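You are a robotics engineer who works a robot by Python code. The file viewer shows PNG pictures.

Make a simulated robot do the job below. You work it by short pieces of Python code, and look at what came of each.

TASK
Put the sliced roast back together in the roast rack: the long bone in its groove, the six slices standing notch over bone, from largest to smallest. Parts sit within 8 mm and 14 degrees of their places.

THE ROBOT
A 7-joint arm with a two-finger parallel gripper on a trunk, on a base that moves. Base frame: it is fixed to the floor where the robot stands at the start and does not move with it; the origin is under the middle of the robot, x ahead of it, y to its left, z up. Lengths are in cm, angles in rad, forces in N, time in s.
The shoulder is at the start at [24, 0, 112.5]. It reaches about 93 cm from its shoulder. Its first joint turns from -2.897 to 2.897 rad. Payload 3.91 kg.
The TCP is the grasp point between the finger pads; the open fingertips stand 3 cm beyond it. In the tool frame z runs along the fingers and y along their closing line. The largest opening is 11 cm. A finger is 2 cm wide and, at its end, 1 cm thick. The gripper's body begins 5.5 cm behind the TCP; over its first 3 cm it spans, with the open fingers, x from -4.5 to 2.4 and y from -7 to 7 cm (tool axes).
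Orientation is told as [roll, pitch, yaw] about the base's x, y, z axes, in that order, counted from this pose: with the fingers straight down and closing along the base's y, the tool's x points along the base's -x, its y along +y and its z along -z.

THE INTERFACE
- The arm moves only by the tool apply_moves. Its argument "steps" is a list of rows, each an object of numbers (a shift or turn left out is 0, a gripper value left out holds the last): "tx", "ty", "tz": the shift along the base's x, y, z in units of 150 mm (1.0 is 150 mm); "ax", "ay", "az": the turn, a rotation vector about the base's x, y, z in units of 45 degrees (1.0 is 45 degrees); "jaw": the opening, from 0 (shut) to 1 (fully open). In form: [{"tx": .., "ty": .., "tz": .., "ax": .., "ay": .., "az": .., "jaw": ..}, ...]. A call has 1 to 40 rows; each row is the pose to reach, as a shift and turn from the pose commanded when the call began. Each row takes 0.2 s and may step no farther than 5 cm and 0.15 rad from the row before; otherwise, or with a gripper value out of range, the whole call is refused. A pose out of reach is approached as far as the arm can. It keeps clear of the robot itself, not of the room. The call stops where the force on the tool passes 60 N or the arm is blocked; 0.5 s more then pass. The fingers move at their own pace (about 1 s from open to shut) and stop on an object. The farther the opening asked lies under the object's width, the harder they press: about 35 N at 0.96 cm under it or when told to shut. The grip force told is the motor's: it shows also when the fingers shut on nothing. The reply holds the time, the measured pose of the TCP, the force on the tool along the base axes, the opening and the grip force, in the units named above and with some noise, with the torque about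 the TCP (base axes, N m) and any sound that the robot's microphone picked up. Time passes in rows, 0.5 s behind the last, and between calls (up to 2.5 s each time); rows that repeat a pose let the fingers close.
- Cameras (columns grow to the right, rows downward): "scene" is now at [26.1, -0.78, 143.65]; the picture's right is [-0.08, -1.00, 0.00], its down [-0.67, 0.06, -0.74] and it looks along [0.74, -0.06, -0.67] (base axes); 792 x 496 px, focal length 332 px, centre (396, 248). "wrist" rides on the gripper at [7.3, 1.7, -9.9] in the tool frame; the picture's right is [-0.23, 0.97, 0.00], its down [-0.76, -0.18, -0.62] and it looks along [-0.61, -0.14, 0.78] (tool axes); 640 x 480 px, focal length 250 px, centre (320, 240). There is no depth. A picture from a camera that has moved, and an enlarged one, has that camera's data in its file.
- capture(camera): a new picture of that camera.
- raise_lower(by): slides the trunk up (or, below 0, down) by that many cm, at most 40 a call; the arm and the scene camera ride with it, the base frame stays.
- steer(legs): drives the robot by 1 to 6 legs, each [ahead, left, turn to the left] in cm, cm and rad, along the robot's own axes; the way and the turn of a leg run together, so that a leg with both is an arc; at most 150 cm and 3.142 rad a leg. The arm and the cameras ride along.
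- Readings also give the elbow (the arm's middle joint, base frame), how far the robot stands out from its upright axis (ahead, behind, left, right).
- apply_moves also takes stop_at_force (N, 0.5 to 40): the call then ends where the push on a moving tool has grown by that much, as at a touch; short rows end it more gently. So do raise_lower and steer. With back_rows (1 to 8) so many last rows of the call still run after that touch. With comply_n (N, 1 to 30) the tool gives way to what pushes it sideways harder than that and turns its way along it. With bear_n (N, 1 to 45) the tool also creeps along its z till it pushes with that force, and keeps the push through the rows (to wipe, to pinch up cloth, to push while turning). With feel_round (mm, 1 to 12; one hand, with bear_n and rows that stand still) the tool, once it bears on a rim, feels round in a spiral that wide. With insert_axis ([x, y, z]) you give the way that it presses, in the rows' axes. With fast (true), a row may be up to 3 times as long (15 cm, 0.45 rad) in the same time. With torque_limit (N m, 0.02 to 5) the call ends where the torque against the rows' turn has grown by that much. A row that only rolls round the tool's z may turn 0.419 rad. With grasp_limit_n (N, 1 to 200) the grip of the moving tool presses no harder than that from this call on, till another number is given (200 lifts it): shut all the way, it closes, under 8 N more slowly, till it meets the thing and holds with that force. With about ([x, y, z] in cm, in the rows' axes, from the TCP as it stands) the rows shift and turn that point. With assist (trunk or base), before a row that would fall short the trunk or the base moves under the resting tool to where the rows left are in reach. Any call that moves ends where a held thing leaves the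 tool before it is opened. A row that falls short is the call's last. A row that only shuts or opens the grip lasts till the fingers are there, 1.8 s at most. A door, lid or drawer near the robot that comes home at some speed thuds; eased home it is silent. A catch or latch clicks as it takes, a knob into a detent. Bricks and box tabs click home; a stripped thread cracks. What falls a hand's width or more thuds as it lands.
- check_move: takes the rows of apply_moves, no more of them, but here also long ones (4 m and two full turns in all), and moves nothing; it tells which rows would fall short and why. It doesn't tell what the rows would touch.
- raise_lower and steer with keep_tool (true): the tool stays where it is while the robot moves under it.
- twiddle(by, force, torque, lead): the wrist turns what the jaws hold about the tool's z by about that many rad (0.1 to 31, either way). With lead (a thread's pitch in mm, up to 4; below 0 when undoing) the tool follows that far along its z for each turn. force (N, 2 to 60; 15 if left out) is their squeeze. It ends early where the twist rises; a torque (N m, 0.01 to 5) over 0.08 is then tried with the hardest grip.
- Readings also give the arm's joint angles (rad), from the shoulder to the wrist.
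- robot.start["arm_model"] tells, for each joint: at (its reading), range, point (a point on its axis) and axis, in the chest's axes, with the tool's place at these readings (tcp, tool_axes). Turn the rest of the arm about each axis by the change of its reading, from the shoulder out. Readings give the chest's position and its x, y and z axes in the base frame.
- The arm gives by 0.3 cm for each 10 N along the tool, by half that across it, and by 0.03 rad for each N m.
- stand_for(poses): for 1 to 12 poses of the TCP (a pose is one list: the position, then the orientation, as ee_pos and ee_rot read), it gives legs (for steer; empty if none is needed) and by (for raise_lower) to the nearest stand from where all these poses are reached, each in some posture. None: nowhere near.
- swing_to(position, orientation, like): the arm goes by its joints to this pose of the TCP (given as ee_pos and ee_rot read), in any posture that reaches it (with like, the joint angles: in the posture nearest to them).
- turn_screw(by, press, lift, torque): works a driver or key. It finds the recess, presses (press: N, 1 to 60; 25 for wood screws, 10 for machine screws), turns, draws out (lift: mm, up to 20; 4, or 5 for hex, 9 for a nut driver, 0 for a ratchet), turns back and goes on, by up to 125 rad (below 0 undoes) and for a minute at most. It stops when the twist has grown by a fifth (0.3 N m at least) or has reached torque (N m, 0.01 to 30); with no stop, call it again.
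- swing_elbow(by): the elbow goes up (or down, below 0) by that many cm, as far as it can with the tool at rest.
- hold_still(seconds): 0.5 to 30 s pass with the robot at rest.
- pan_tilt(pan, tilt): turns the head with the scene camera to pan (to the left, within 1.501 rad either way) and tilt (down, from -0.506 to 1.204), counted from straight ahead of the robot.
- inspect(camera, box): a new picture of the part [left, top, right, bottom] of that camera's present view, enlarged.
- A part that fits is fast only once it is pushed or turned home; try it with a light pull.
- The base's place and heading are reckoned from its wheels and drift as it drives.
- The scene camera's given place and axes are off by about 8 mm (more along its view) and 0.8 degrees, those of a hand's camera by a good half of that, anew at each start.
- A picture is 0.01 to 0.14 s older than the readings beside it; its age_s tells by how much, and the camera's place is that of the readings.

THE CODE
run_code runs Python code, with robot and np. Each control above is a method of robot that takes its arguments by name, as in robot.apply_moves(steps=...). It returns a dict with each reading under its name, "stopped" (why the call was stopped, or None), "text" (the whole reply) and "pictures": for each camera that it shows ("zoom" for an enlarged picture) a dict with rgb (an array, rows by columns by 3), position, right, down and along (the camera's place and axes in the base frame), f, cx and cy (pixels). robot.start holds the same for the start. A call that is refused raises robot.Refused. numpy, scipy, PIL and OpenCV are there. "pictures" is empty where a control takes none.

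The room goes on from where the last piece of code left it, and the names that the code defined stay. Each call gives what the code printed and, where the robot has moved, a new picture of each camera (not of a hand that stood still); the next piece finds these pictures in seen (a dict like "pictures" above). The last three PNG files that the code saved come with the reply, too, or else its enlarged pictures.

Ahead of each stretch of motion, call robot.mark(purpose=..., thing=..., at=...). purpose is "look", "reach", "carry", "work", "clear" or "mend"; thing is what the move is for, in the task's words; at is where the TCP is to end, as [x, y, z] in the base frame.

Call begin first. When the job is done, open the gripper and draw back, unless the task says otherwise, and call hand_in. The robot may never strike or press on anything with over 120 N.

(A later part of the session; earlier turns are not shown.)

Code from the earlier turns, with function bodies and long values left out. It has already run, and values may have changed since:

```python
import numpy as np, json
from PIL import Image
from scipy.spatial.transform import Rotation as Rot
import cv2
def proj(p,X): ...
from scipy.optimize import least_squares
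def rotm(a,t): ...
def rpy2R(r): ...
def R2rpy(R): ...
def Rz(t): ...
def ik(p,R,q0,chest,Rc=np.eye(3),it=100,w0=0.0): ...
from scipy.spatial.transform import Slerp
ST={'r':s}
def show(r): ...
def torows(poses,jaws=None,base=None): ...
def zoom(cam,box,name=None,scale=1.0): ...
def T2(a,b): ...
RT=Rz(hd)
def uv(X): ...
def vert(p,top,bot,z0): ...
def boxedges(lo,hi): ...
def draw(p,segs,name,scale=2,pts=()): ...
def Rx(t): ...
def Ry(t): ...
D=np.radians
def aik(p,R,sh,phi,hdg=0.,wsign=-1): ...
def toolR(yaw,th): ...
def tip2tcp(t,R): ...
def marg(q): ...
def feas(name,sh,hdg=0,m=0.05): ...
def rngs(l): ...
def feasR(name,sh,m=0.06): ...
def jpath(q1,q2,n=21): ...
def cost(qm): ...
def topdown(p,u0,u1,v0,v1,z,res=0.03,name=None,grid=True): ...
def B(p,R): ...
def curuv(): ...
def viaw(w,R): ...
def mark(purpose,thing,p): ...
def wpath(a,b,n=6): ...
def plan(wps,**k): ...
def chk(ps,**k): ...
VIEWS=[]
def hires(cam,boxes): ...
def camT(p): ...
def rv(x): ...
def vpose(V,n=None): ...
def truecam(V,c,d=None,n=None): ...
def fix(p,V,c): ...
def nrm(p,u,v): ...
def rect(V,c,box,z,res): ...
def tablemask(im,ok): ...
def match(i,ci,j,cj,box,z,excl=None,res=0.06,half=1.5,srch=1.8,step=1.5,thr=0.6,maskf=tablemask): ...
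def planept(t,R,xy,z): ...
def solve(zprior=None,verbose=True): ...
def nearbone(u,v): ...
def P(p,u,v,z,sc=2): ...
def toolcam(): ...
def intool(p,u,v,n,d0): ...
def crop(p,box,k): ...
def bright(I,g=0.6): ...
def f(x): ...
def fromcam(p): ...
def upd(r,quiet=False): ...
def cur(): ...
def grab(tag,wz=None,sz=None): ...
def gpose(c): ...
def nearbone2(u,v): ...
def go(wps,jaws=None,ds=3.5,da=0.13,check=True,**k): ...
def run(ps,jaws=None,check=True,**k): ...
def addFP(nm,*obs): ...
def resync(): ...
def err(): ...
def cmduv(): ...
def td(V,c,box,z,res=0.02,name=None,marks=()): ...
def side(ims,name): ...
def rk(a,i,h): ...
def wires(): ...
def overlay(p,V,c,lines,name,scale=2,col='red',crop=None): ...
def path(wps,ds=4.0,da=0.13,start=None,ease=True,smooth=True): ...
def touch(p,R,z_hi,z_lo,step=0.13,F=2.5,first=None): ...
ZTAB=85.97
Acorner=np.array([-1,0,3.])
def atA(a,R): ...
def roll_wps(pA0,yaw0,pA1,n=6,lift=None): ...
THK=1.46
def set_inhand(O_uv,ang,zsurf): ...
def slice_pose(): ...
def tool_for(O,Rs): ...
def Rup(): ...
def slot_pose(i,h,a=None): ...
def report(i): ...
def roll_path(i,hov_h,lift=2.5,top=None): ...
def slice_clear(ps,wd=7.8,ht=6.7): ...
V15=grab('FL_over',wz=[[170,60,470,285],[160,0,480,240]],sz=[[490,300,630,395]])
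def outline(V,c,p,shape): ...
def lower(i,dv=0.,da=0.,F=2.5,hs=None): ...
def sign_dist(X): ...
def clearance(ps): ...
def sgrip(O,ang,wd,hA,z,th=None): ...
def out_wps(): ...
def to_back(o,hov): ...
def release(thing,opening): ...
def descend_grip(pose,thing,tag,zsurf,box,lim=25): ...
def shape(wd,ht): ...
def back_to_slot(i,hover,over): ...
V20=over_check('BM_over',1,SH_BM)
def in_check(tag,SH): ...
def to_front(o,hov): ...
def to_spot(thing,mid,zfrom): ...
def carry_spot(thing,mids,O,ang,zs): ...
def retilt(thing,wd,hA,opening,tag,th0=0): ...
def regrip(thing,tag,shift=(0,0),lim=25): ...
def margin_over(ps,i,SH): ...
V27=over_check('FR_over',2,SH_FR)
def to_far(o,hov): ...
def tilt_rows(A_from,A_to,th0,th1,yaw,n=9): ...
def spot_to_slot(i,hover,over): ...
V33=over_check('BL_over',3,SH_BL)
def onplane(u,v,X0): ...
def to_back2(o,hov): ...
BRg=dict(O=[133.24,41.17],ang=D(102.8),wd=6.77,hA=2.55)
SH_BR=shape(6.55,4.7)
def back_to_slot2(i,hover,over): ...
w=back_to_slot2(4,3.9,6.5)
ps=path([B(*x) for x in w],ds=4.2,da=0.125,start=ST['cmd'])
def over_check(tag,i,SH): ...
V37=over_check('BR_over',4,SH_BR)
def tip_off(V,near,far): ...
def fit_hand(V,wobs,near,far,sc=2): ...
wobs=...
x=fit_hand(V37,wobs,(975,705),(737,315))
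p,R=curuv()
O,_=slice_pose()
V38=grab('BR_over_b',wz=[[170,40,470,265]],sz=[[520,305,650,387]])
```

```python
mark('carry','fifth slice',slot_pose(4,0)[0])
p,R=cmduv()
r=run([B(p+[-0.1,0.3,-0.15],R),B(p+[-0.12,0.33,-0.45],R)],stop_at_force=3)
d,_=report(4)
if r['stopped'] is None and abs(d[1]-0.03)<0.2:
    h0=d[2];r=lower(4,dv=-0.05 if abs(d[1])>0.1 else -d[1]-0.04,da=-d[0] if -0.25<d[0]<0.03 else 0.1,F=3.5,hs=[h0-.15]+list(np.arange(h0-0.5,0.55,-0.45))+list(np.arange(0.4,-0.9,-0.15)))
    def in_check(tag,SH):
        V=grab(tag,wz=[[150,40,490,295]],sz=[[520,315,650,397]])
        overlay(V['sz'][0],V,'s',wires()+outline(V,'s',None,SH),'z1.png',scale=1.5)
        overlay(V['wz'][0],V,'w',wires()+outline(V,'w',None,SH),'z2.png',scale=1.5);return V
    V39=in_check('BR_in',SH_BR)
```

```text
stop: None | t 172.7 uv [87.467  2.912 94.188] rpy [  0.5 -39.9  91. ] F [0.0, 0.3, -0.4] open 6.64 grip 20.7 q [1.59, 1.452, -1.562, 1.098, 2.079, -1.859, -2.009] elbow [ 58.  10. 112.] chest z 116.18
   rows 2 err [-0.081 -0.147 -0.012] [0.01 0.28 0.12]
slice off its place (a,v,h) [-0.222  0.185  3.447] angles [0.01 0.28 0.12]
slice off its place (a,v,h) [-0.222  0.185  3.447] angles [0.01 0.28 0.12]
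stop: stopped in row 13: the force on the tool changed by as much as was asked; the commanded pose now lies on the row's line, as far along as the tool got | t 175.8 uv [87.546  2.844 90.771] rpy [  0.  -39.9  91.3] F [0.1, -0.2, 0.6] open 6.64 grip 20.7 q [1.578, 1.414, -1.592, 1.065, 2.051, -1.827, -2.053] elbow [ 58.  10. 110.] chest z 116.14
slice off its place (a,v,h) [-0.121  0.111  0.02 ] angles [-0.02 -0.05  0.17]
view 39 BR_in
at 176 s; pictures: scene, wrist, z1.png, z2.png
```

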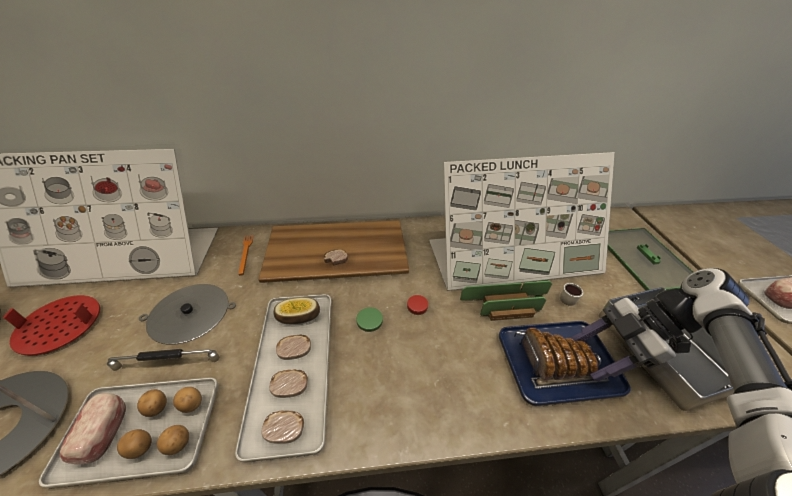

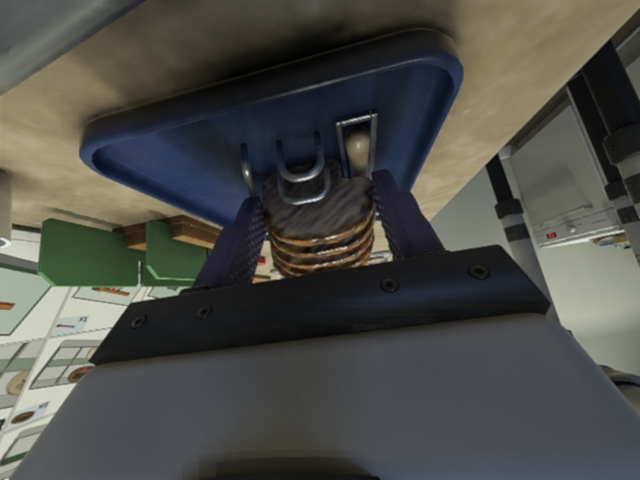

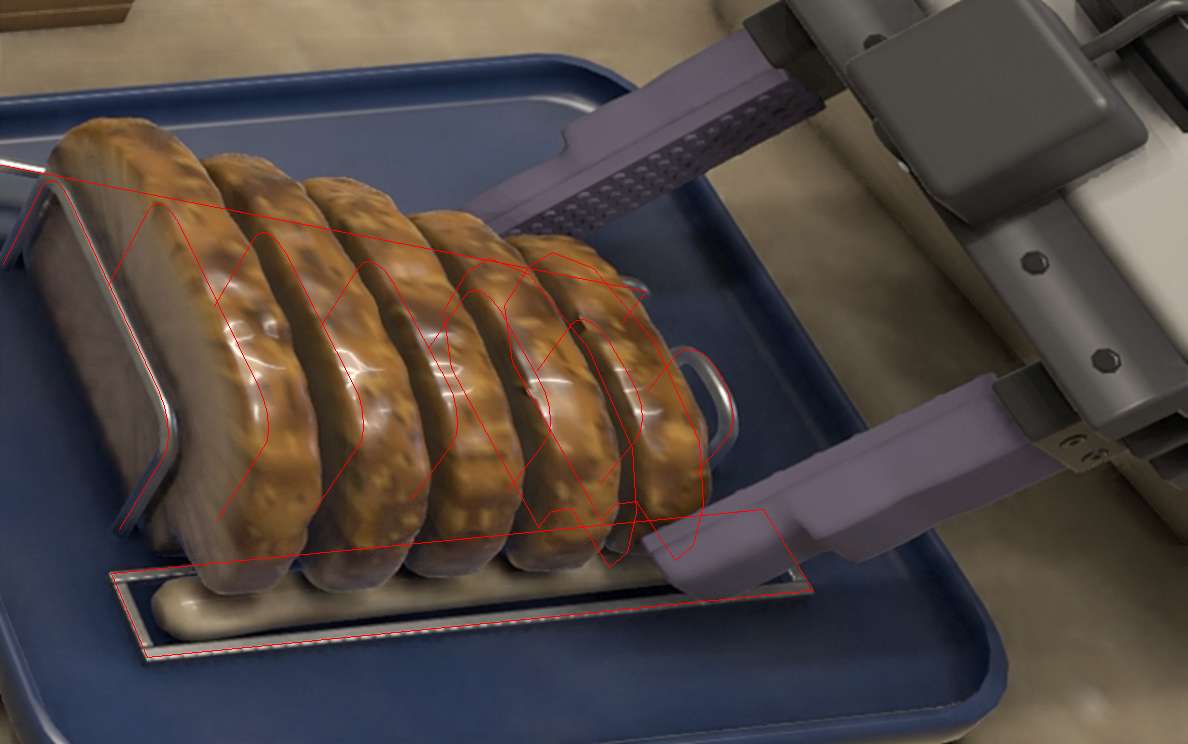

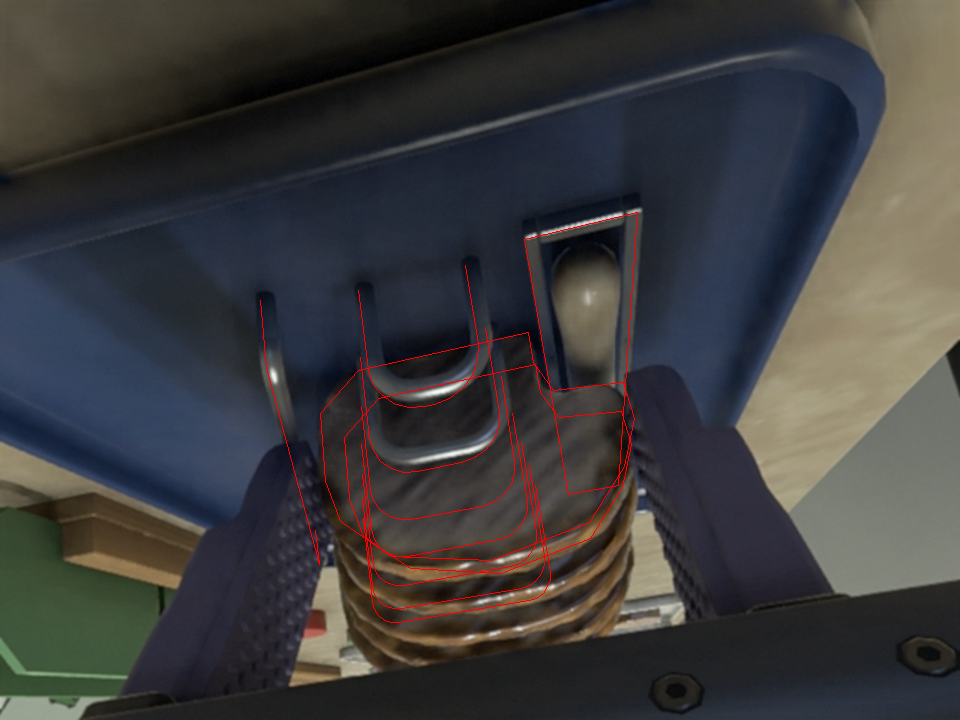

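```python
FMg=dict(O=[117.8,54.7],ang=D(-74.5),wd=6.1,hA=3.2,th=0)
hov=sgrip(z=87.5+4.0,**FMg)
def to_mid(o,hov):
    sl=Slerp([0,1],Rot.from_matrix([o[-1][1],hov[1]]))
    return [(np.array([89.5,16,102.]),sl(.25).as_matrix()),(np.array([97,36,102.5]),sl(.62).as_matrix()),(np.array([hov[0][0]-8,hov[0][1]-4.5,99.5]),sl(.93).as_matrix()),hov]
o=out_wps();ps=path([B(*x) for x in o+to_mid(o,hov)],ds=4.5,da=0.14,start=ST['cmd']);print(len(ps),clearance(ps));print(np.array([RT.T@q[0] for q in ps[:7]]))
t=robot.check_move(steps=torows(ps,base=ST['cmd']))['text'];print(t)
if t.startswith('every'):
    def out_wps():
        p,R=cmduv();return [(p+[0,-1.0,2.0],R),(p+[0,-1.2,7.5],R)]
    r=release('fifth slice',7.6)
    mark('reach','smallest slice',hov[0])
    ps=path([B(*x) for x in to_mid([cmduv()],hov)],ds=4.5,da=0.14,start=ST['cmd'])
    r=run(ps,jaws=7.6/11)
    V40=grab('FM_hover',wz=[[190,70,450,265]],sz=[[505,315,635,397]])
    overlay(V40['sz'][0],V40,'s',wires(),'z1.png',scale=1.5)
    td(V40,'w',(115,125,48,60),87.5+THK,0.016,'z2.png');
```

```text
20 {'sign': 13.1, 'wall': 11.2, 'low': 93.3}
[[ 87.546   2.034  91.82 ]
 [ 87.546   1.448  94.819]
 [ 87.617   2.094  98.534]
 [ 88.038   6.075 100.33 ]
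 [ 88.566  10.348 101.318]
 [ 89.237  14.675 101.907]
 [ 90.194  18.982 102.132]]
every row is in reach
stop: None | t 176.5 uv [87.561  2.732 90.821] rpy [ -0.1 -39.9  91.4] F [0.1, 0.4, -0.2] open 7.63 grip 0.1 q [1.574, 1.414, -1.59, 1.061, 2.051, -1.827, -2.054] elbow [ 58.  10. 111.] chest z 116.14
stop: None | t 177.6 uv [87.496  1.62  98.266] rpy [ -0.1 -40.   91.3] F [0.9, 0.1, 0.8] open 7.63 grip 0.2 q [1.569, 1.499, -1.538, 1.042, 2.108, -1.909, -2.021] elbow [ 59.  10. 115.] chest z 117.02
   rows 3 err [-0.05  -0.023 -0.005] [ 0.11 -0.06 -0.01]
stop: None | t 182.3 uv [120.425  54.05   94.652] rpy [ 0.3 -0.1 15.3] F [0.1, -1.5, -1.1] open 7.63 grip 0.1 q [0.372, 1.721, -1.885, 1.065, 1.861, -1.372, 0.368] elbow [ 90.  36. 121.] chest z 117.02
   rows 18 err [0.157 0.014 0.152] [ 0.28 -0.08 -0.24]
view 40 FM_hover
at 182 s; pictures: scene, wrist, z1.png, z2.png
```

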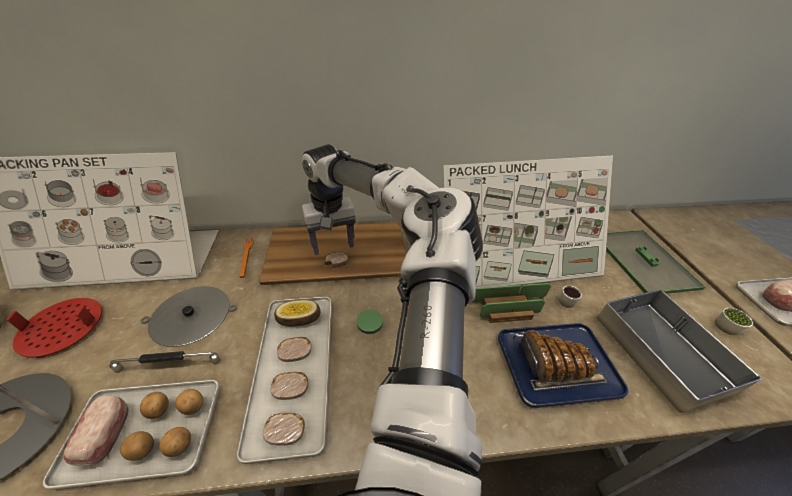

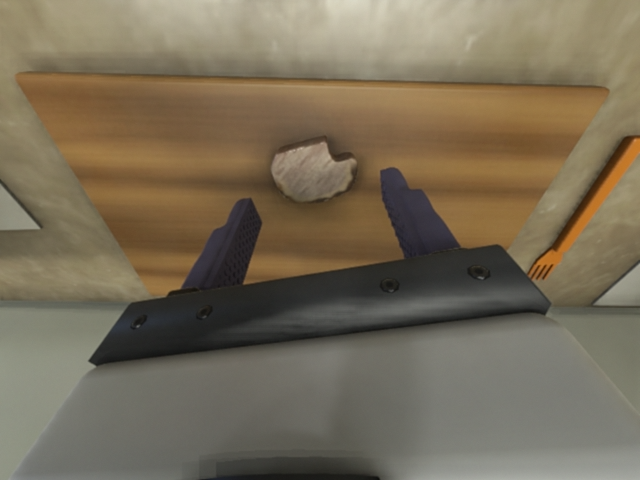

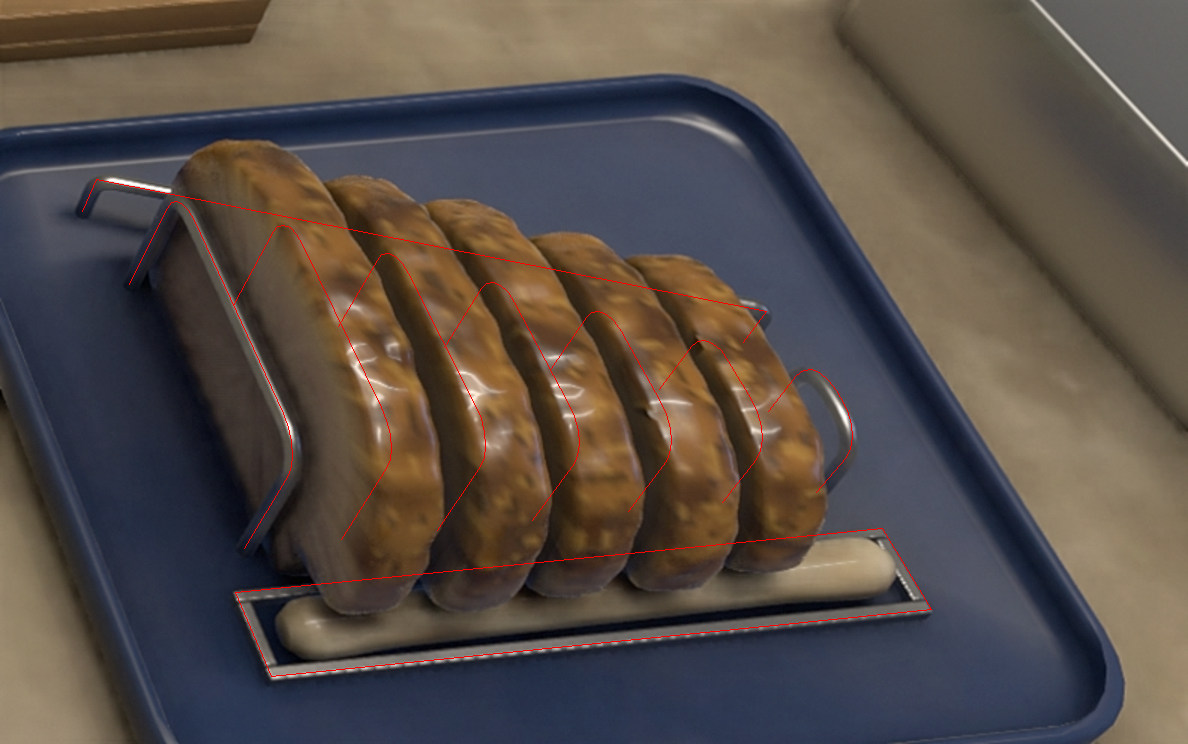

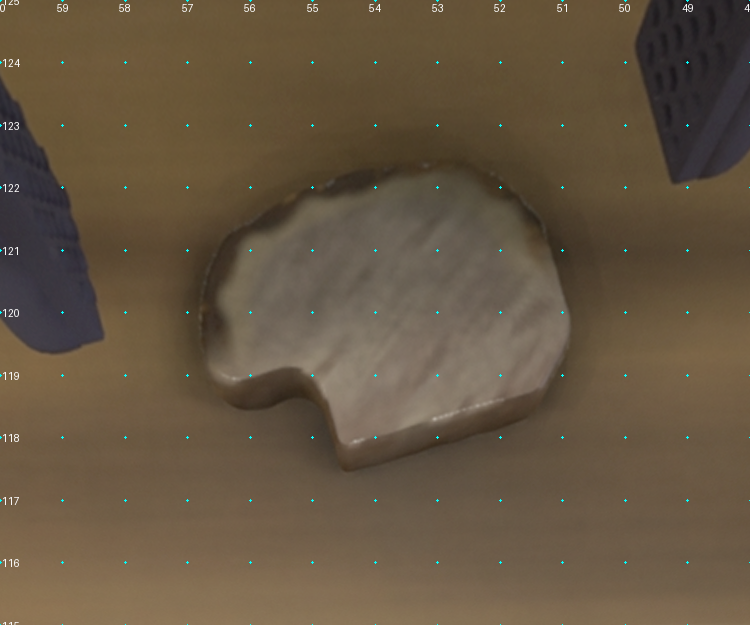

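```python
FMg.update(O=[117.78,54.57],wd=5.98)
V41=descend_grip(sgrip(z=87.5,**FMg),'smallest slice','FM_grip',87.5,(115,125,48,60),lim=22)
assert 5.6<ST['r']['opening']<6.2
carry_spot('smallest slice',[([107,48,96.5],.3),([95,36,95],.85)],FMg['O'],FMg['ang'],87.5)
V42=retilt('smallest slice',5.98,2.5,7.6,'FM_tilt')
p,R=curuv();print(p+R@Acorner)
```

```text
stop: stopped in row 14: the force on the tool changed by as much as was asked; the commanded pose now lies on the row's line, as far along as the tool got | t 185.7 uv [120.285  53.863  90.455] rpy [ 0.1 -0.1 15.2] F [0.5, -0.3, 0.3] open 7.63 grip 0.1 q [0.367, 1.669, -1.922, 1.061, 1.834, -1.314, 0.372] elbow [ 90.  36. 119.] chest z 117.02
lowest tip corner over the surface -0.04706788572580933
stop: None | t 187.1 uv [120.091  53.872  90.608] rpy [ 0.2 -0.1 15.1] F [-0.1, -0.2, -0.9] open 5.92 grip 20.1 q [0.368, 1.669, -1.92, 1.063, 1.834, -1.316, 0.372] elbow [ 90.  36. 119.] chest z 117.02
view 41 FM_grip
{'sign': 11.8, 'wall': 11.4, 'low': 95.1}
stop: None | t 190.7 uv [88.607 29.821 89.799] rpy [-0.1 -0.3 90.8] F [0.5, -0.1, -0.6] open 5.89 grip 20.4 q [1.491, 1.812, -1.892, 2.243, 1.567, -1.168, -0.878] elbow [ 61.  11. 124.] chest z 116.86
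   rows 16 err [ 0.003 -0.001  0.171] [ 0.18 -0.26  0.03]
stop: stopped in row 6: the force on the tool changed by as much as was asked; the commanded pose now lies on the row's line, as far along as the tool got | t 192.4 uv [88.694 29.817 89.308] rpy [-0.  -0.3 90.7] F [0.0, 0.1, 0.3] open 5.89 grip 20.5 q [1.482, 1.81, -1.913, 2.239, 1.555, -1.152, -0.873] elbow [ 62.  11. 124.] chest z 117.0
height off 0.23012593912156376
stop: None | t 196.0 uv [88.594 31.949 89.238] rpy [ 0.3 49.9 91.6] F [-0.7, 0.1, 0.4] open 7.59 grip 0.1 q [0.873, 1.859, -2.199, 2.299, 1.211, -1.773, -0.162] elbow [ 80.  21. 125.] chest z 116.75
   rows 12 err [-0.017  0.01   0.124] [0.1  0.2  0.26]
view 42 FM_tilt
expected notch corner [87.452 27.76  86.919] 1.1135688633315632
[88.625 30.299 86.541]
at 196 s; pictures: scene, wrist, z1.png, z2.png
```

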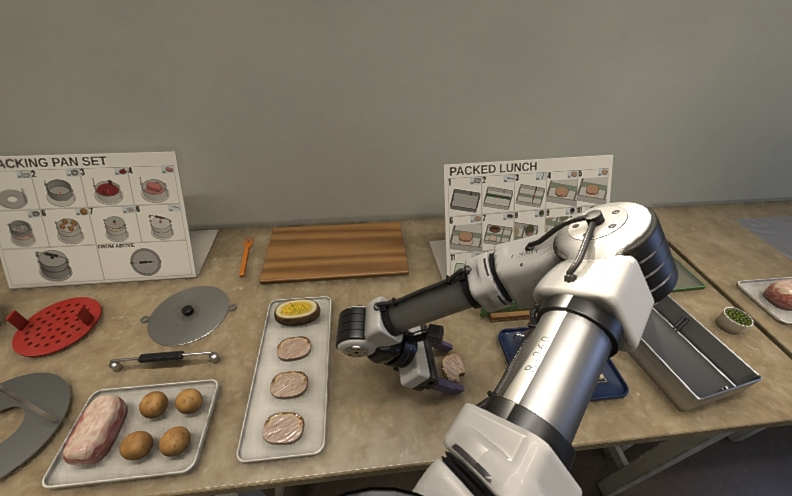

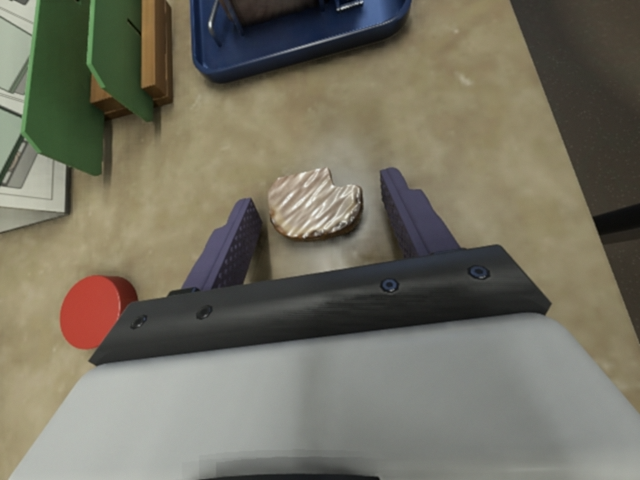

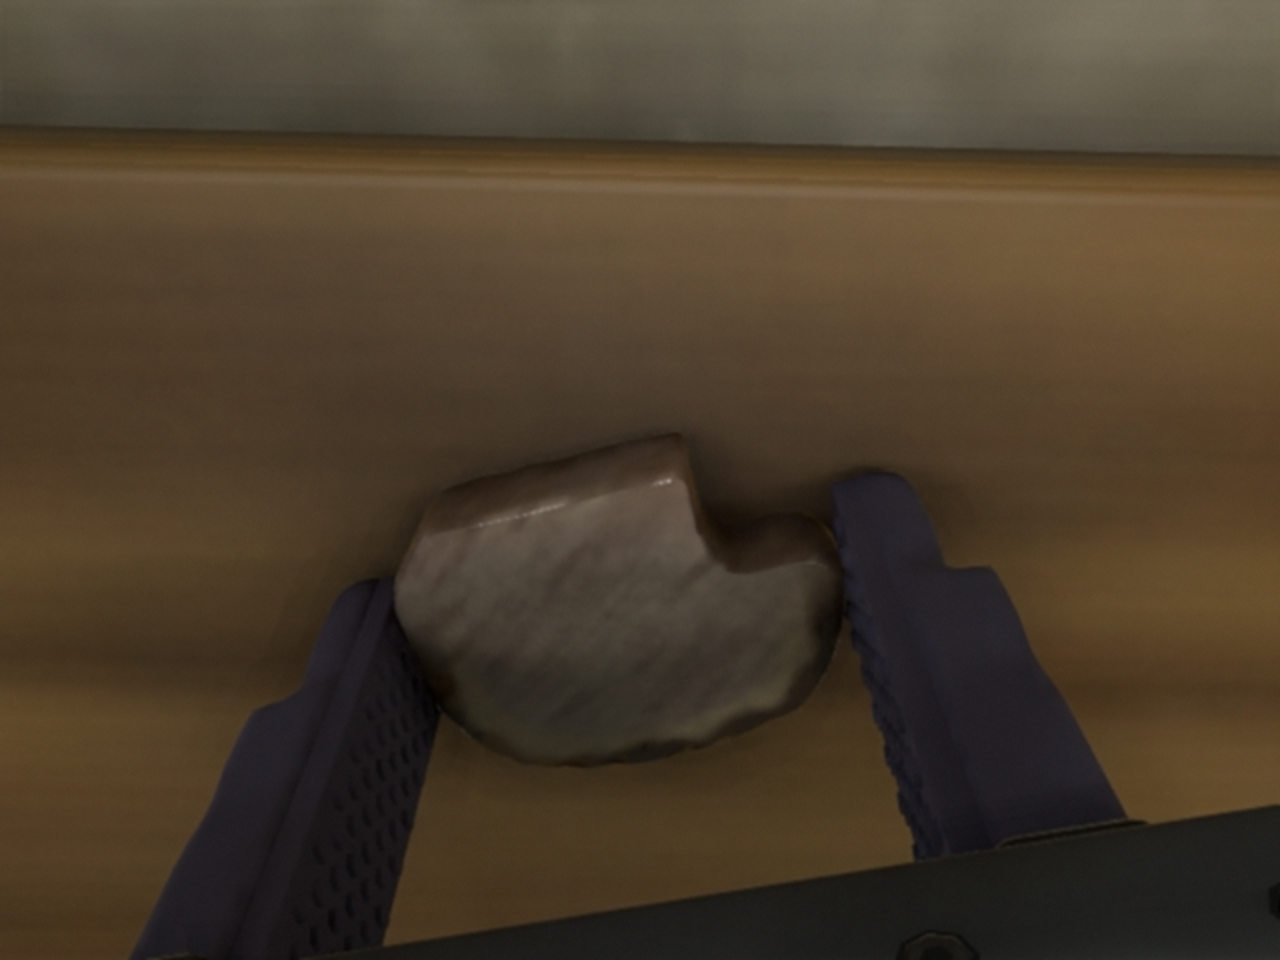

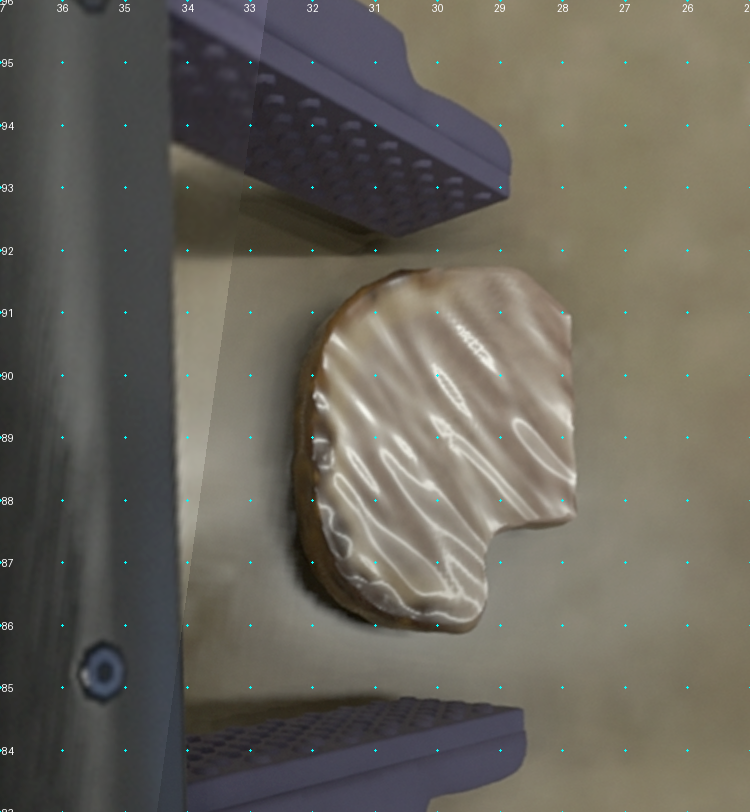

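```python
V43=regrip('smallest slice','FM_grip2',shift=(0.13,0.0))
```

```text
stop: stopped in row 6: the force on the tool changed by as much as was asked; the commanded pose now lies on the row's line, as far along as the tool got | t 197.8 uv [88.591 31.953 88.667] rpy [ 0.5 49.9 91.7] F [0.5, -0.4, 0.1] open 7.59 grip 0.1 q [0.864, 1.845, -2.208, 2.285, 1.203, -1.773, -0.161] elbow [ 80.  21. 125.] chest z 116.75
A [88.616 30.301 85.971]
stop: None | t 200.6 uv [88.576 32.056 88.976] rpy [ 0.3 50.2 91.6] F [0.6, 0.3, -0.6] open 5.92 grip 22.8 q [0.862, 1.848, -2.204, 2.286, 1.208, -1.78, -0.161] elbow [ 80.  21. 125.] chest z 116.75
A [88.606 30.389 86.288]
view 43 FM_grip2
at 201 s; pictures: scene, wrist, z2.png
```

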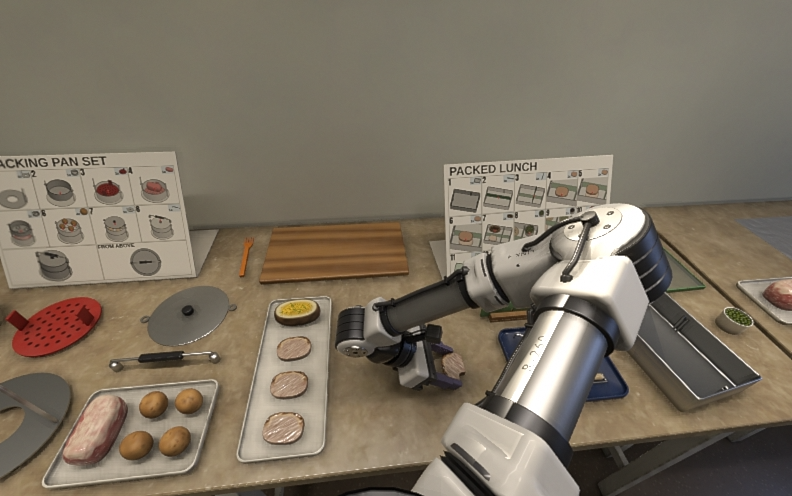

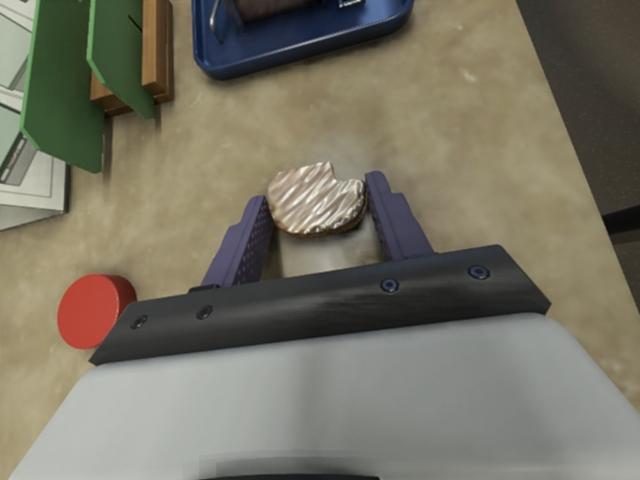

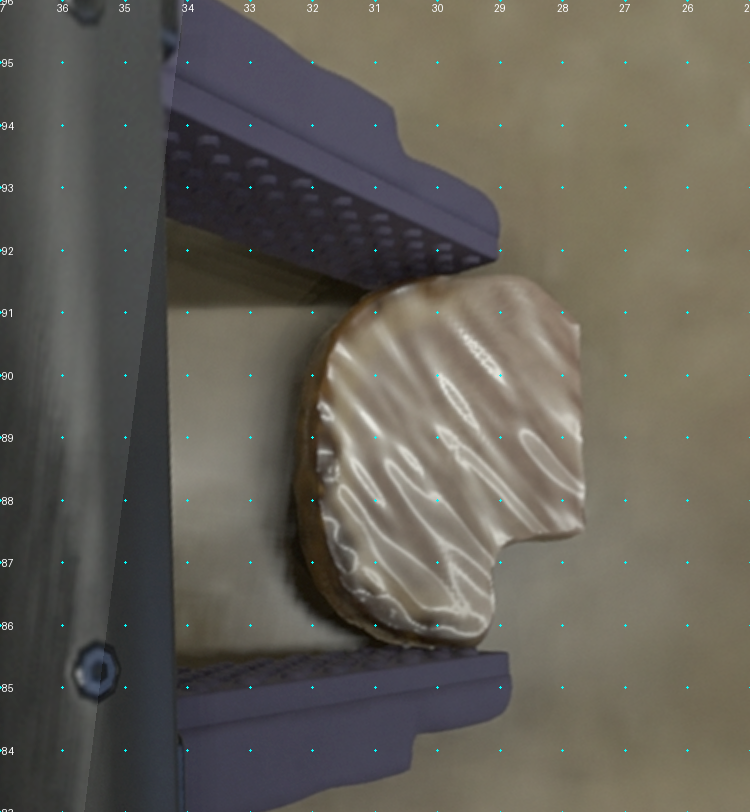

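```python
def sil(V,z,box=(84.5,93,26.5,33.5),res=0.01):
    im,ok,_=rect(V,'w',box,z,res);return im
a=sil(V42,ZTAB+THK);b=sil(V43,ZTAB+THK)
def prep(im):
    f=im.astype(np.float32);g=(f[...,0]-f[...,1])/(f.sum(2)+1)*3;h=(f[...,1]-f[...,2])/(f.sum(2)+1)*3
    return cv2.GaussianBlur(np.clip(g-0.6*h,-.05,.12),(0,0),3)
ga,gb=prep(a),prep(b)
M=np.array([[1,0,8],[0,1,20]],np.float32)
mask=np.zeros(ga.shape,np.uint8);mask[150:720,100:640]=1
try:
    cc,M=cv2.findTransformECC(ga,gb,M,cv2.MOTION_AFFINE,(3,200,1e-6),mask,5);print(cc,M)
except Exception as e: print(e)
side([bright(Image.fromarray(a),.8),bright(Image.fromarray(b),.8)],'z1.png')
Zs=zoom('scene',[420,335,490,395],None);bright(Image.fromarray(Zs['rgb'])).resize((1584,992),Image.BICUBIC).save('z2.png')
for k in [(42,'w',43,'w'),(42,'w',0,'s'),(43,'w',0,'s')]:
    Mx=match(*k,(72,100,15,36),ZTAB,srch=0.7,half=1.2,step=1.2,excl=lambda u,v:(83<u<95 and v>25.5) or v<20.5)
    A_=planept(*truecam(VIEWS[k[0]],k[1]),Mx[:,:2],ZTAB)@RT;B_=planept(*truecam(VIEWS[k[2]],k[3]),Mx[:,2:],ZTAB)@RT
    if len(Mx)>3:
        T_,_=cv2.estimateAffinePartial2D(A_[:,:2]-[88,30],B_[:,:2]-[88,30],ransacReprojThreshold=0.08);print(k,len(Mx),np.hypot(*T_[:,0]),T_[:,2])
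```

```text
0.9472688487467686 [[ 1.022 -0.     1.871]
 [-0.001  1.015 12.873]]
(42, 'w', 43, 'w') 79 0.9994508377535009 [-0.227  0.048]
(42, 'w', 0, 's') 80 0.9979025617023536 [-0.096 -0.038]
(43, 'w', 0, 's') 83 0.9985455964355124 [ 0.143 -0.081]
at 201 s; pictures: z1.png, z2.png
```

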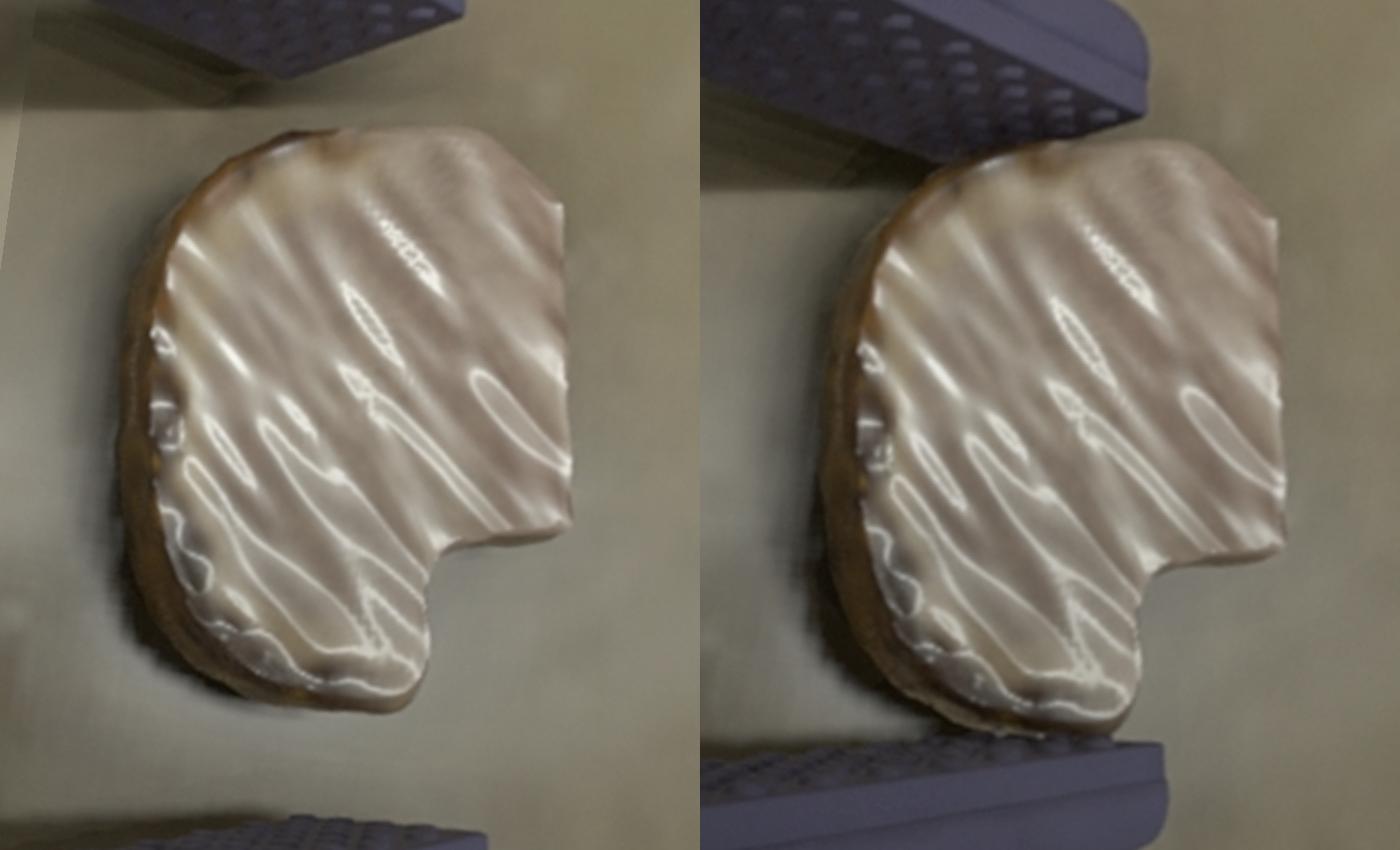

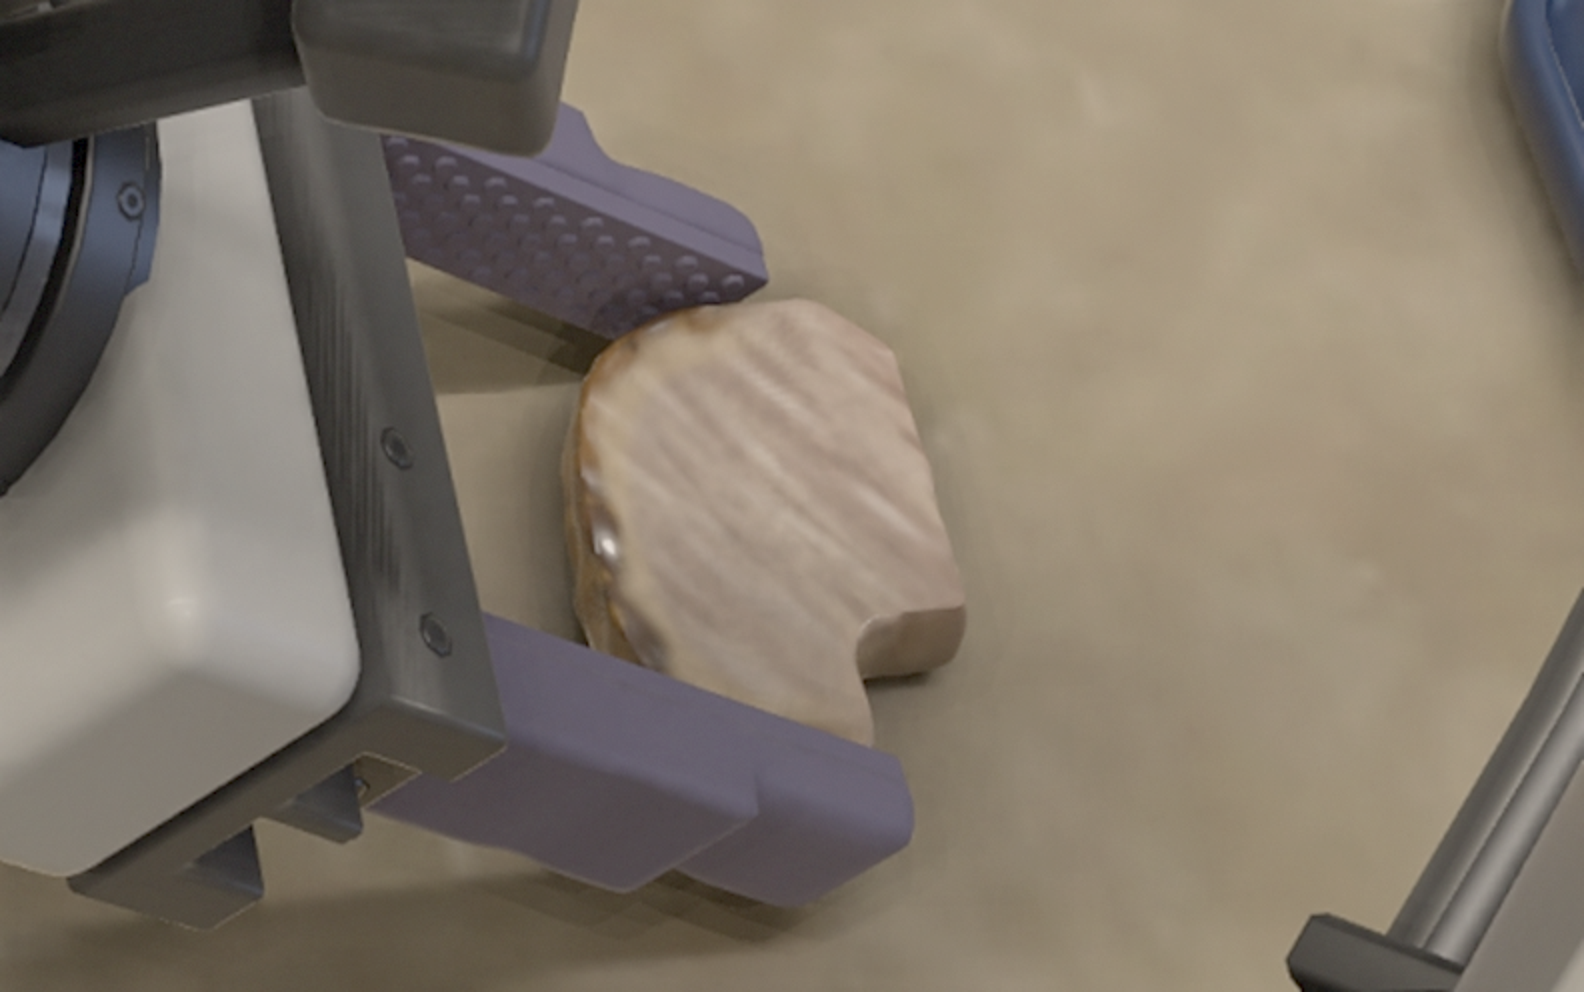

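```python
import inspect as _i
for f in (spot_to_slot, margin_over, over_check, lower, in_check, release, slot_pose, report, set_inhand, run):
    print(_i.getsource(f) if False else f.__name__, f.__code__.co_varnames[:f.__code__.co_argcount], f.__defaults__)
set_inhand([87.42,27.74],D(1.8),86.2); SH_FM=shape(5.82,4.15)
w=spot_to_slot(5,3.6,6.2)
for x in w: print(np.round(x[0],2))
ps=path([B(*x) for x in w],ds=3.5,da=0.115,start=ST['cmd'])
print(len(ps), [margin_over(ps,n,SH_FM) for n in (3,4,5)])
print(curuv()[0], cmduv()[0])
```

```text
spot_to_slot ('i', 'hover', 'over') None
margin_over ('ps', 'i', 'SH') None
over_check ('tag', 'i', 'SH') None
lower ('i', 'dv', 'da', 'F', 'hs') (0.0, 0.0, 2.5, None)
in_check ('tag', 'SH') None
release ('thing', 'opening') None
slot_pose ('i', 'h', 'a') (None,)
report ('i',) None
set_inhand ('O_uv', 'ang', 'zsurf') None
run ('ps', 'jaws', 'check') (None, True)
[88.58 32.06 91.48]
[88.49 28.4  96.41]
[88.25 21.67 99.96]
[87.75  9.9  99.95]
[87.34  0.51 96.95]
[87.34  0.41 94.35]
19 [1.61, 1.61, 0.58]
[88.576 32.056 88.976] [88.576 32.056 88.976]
at 201 s; pictures: none, as the robot has not moved
```

```python
mark('carry','smallest slice',w[-1][0]); r=run(ps+[ps[-1]]); over_check('FM_over',5,SH_FM)
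```

```text
stop: None | t 205.0 uv [87.332  0.359 94.362] rpy [  0.8 -39.5  91.1] F [0.5, 0.0, -0.6] open 5.92 grip 22.6 q [1.529, 1.491, -1.639, 0.948, 2.117, -1.868, -2.121] elbow [ 60.  10. 114.] chest z 117.06
   rows 20 err [-0.013 -0.048  0.015] [-0.27  0.15  0.25]
slice off its place (a,v,h) [-0.034 -0.073  3.609] angles [-0.27  0.16  0.25]
view 44 FM_over
at 205 s; pictures: scene, wrist, z1.png, z2.png
```

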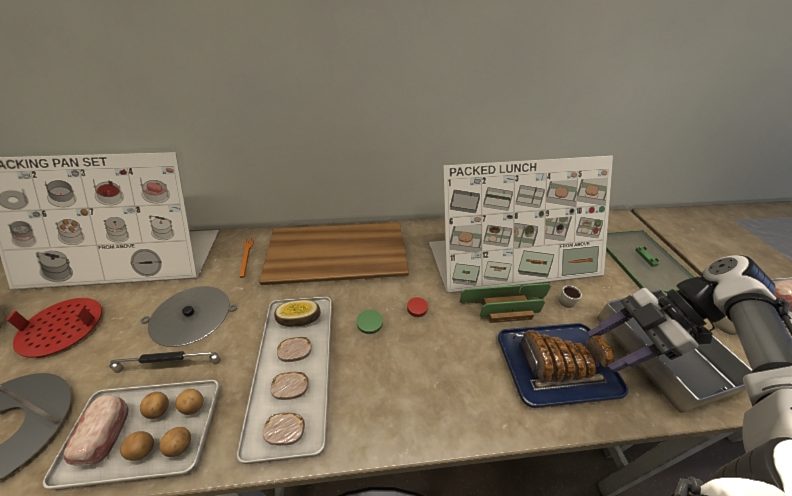

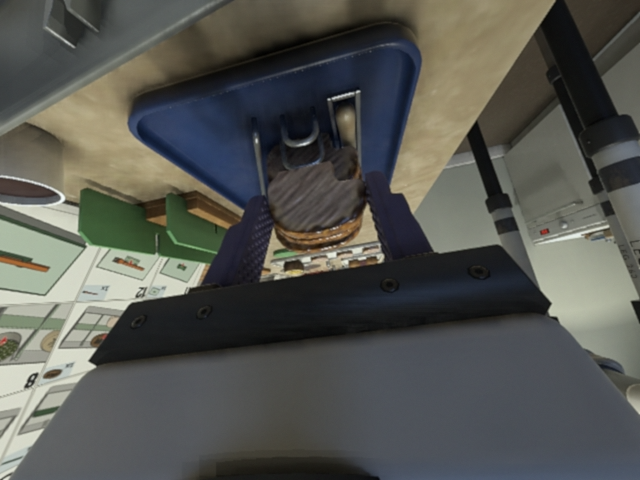

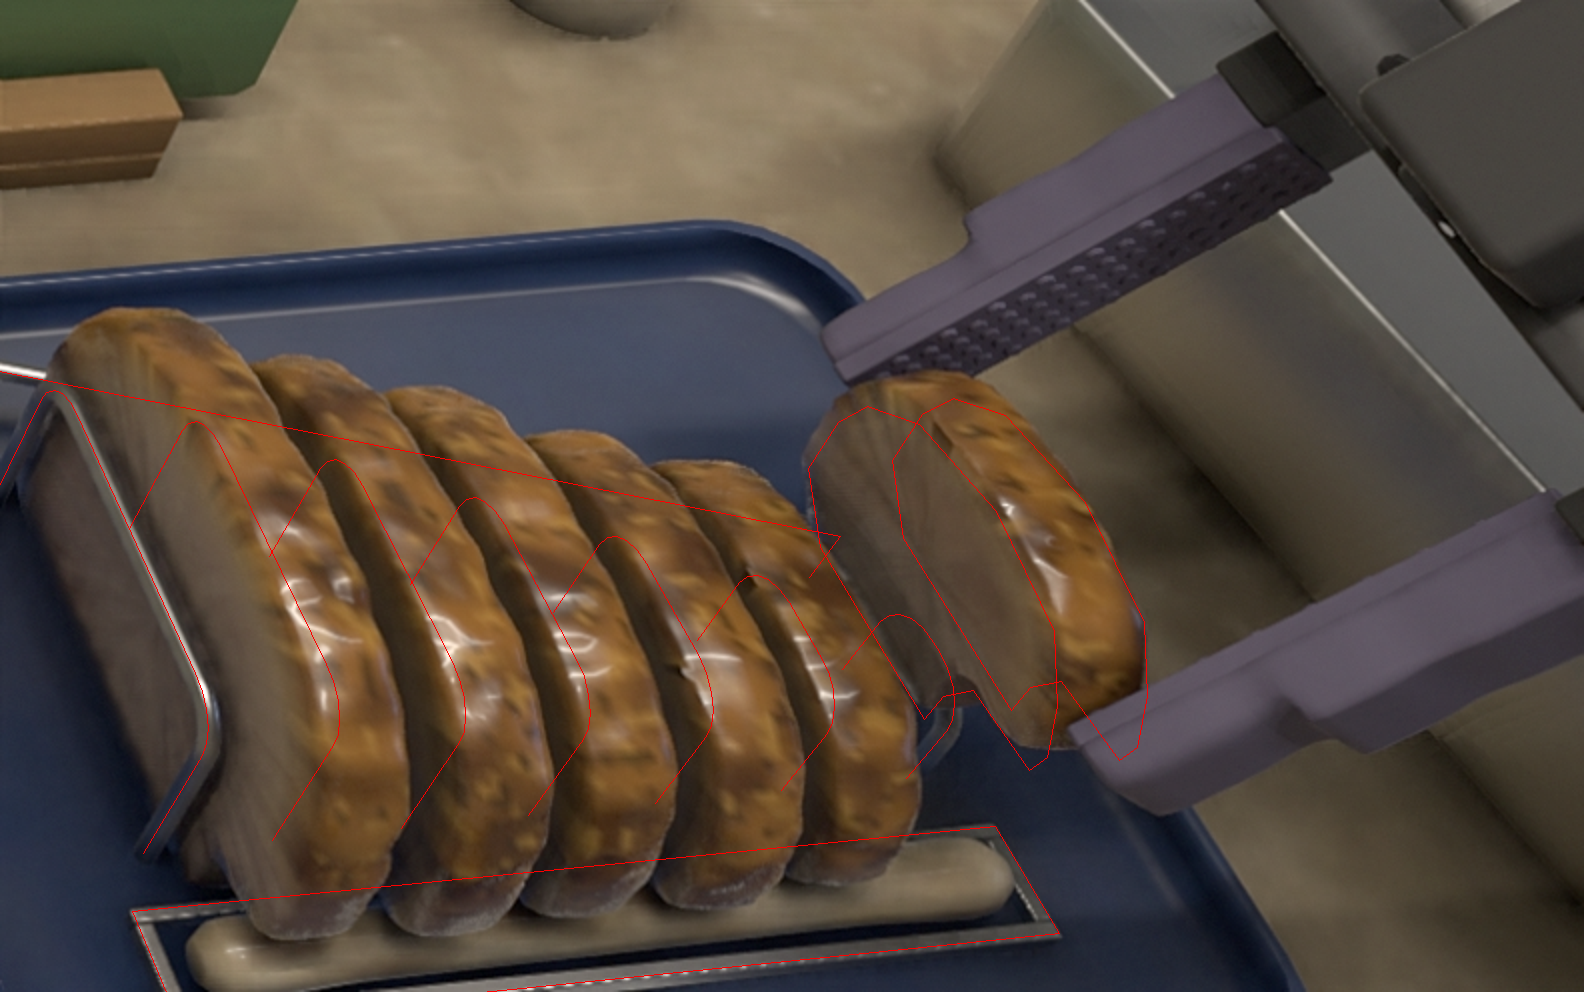

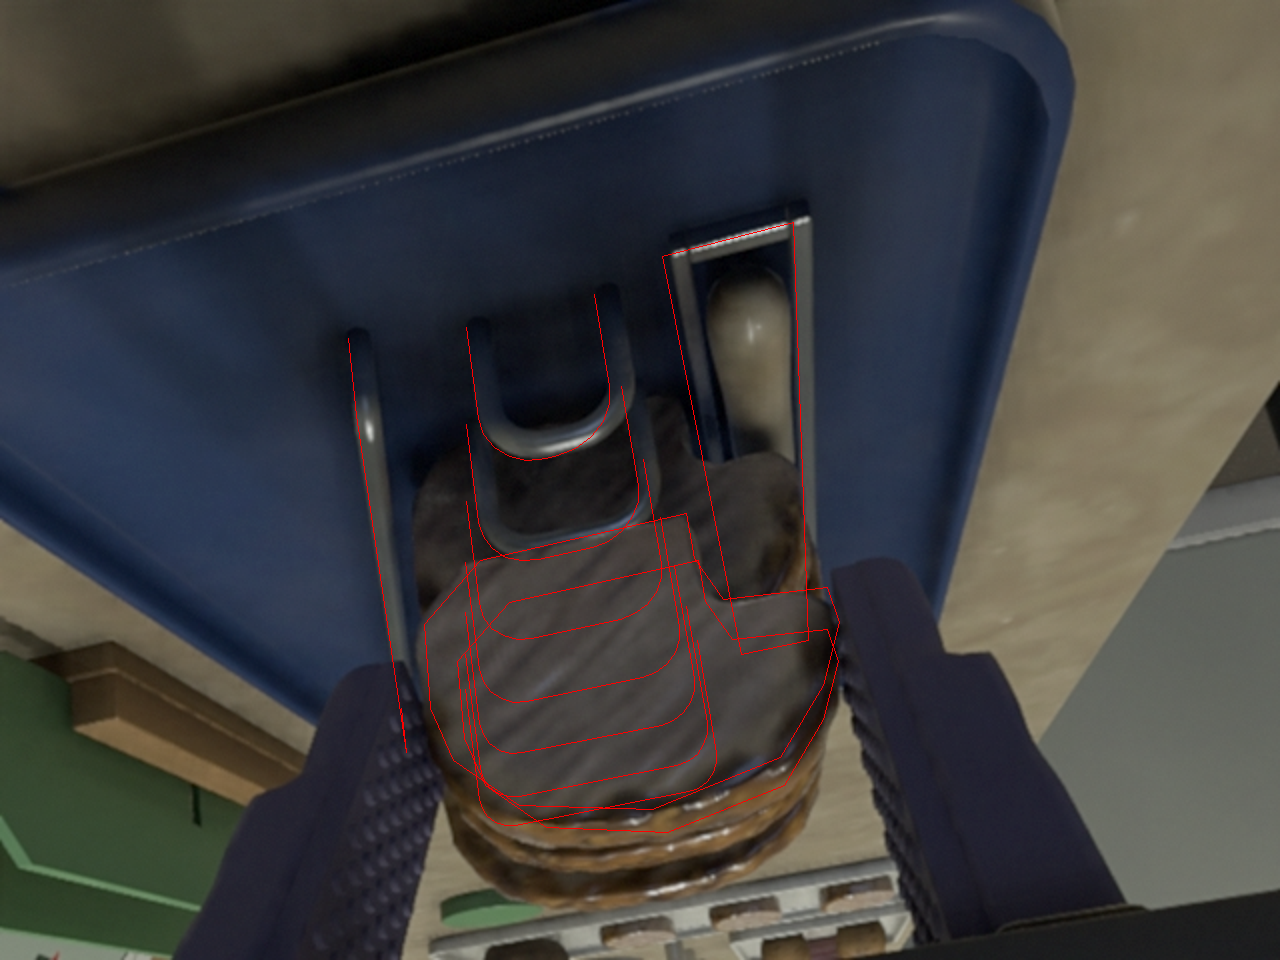

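```python
import dis
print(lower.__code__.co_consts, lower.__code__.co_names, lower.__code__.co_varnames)
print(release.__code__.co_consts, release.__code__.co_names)
print(slot_pose(5,0)[0], slot_pose(5,3.6)[0])
print(rk(0,5,0), rk(1,5,0))
```

```text
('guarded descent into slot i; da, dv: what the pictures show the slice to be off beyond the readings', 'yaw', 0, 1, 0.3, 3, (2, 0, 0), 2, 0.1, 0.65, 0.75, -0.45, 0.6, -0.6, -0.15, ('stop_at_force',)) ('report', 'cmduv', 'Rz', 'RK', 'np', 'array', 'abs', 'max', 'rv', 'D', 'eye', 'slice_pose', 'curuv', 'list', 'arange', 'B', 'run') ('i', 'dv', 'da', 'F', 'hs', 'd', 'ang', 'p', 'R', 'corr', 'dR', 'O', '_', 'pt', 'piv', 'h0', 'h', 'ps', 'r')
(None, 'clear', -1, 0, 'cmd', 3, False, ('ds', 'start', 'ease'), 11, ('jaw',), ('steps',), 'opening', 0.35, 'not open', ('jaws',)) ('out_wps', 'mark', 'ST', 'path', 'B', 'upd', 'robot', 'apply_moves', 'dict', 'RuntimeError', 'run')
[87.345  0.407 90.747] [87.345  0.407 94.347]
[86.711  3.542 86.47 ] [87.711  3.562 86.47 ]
at 205 s; pictures: none, as the robot has not moved
```

```python
mark('carry','smallest slice',slot_pose(5,0)[0])
hs=list(np.arange(2.95,0.75,-0.45))+list(np.arange(0.6,-0.8,-0.15))
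lower(5,dv=-0.03,da=0.18,F=3.5,hs=hs); in_check('FM_in',SH_FM)
```

```text
slice off its place (a,v,h) [-0.034 -0.073  3.609] angles [-0.27  0.16  0.25]
stop: stopped in row 13: the force on the tool changed by as much as was asked; the commanded pose now lies on the row's line, as far along as the tool got | t 208.2 uv [87.397  0.3   90.871] rpy [  0.7 -39.6  91.1] F [-0.3, 0.0, 0.7] open 5.92 grip 22.9 q [1.518, 1.457, -1.67, 0.92, 2.101, -1.833, -2.157] elbow [ 61.  10. 112.] chest z 116.68
slice off its place (a,v,h) [ 0.037 -0.126  0.119] angles [-0.18  0.08  0.21]
view 45 FM_in
at 208 s; pictures: scene, wrist, z1.png, z2.png
```

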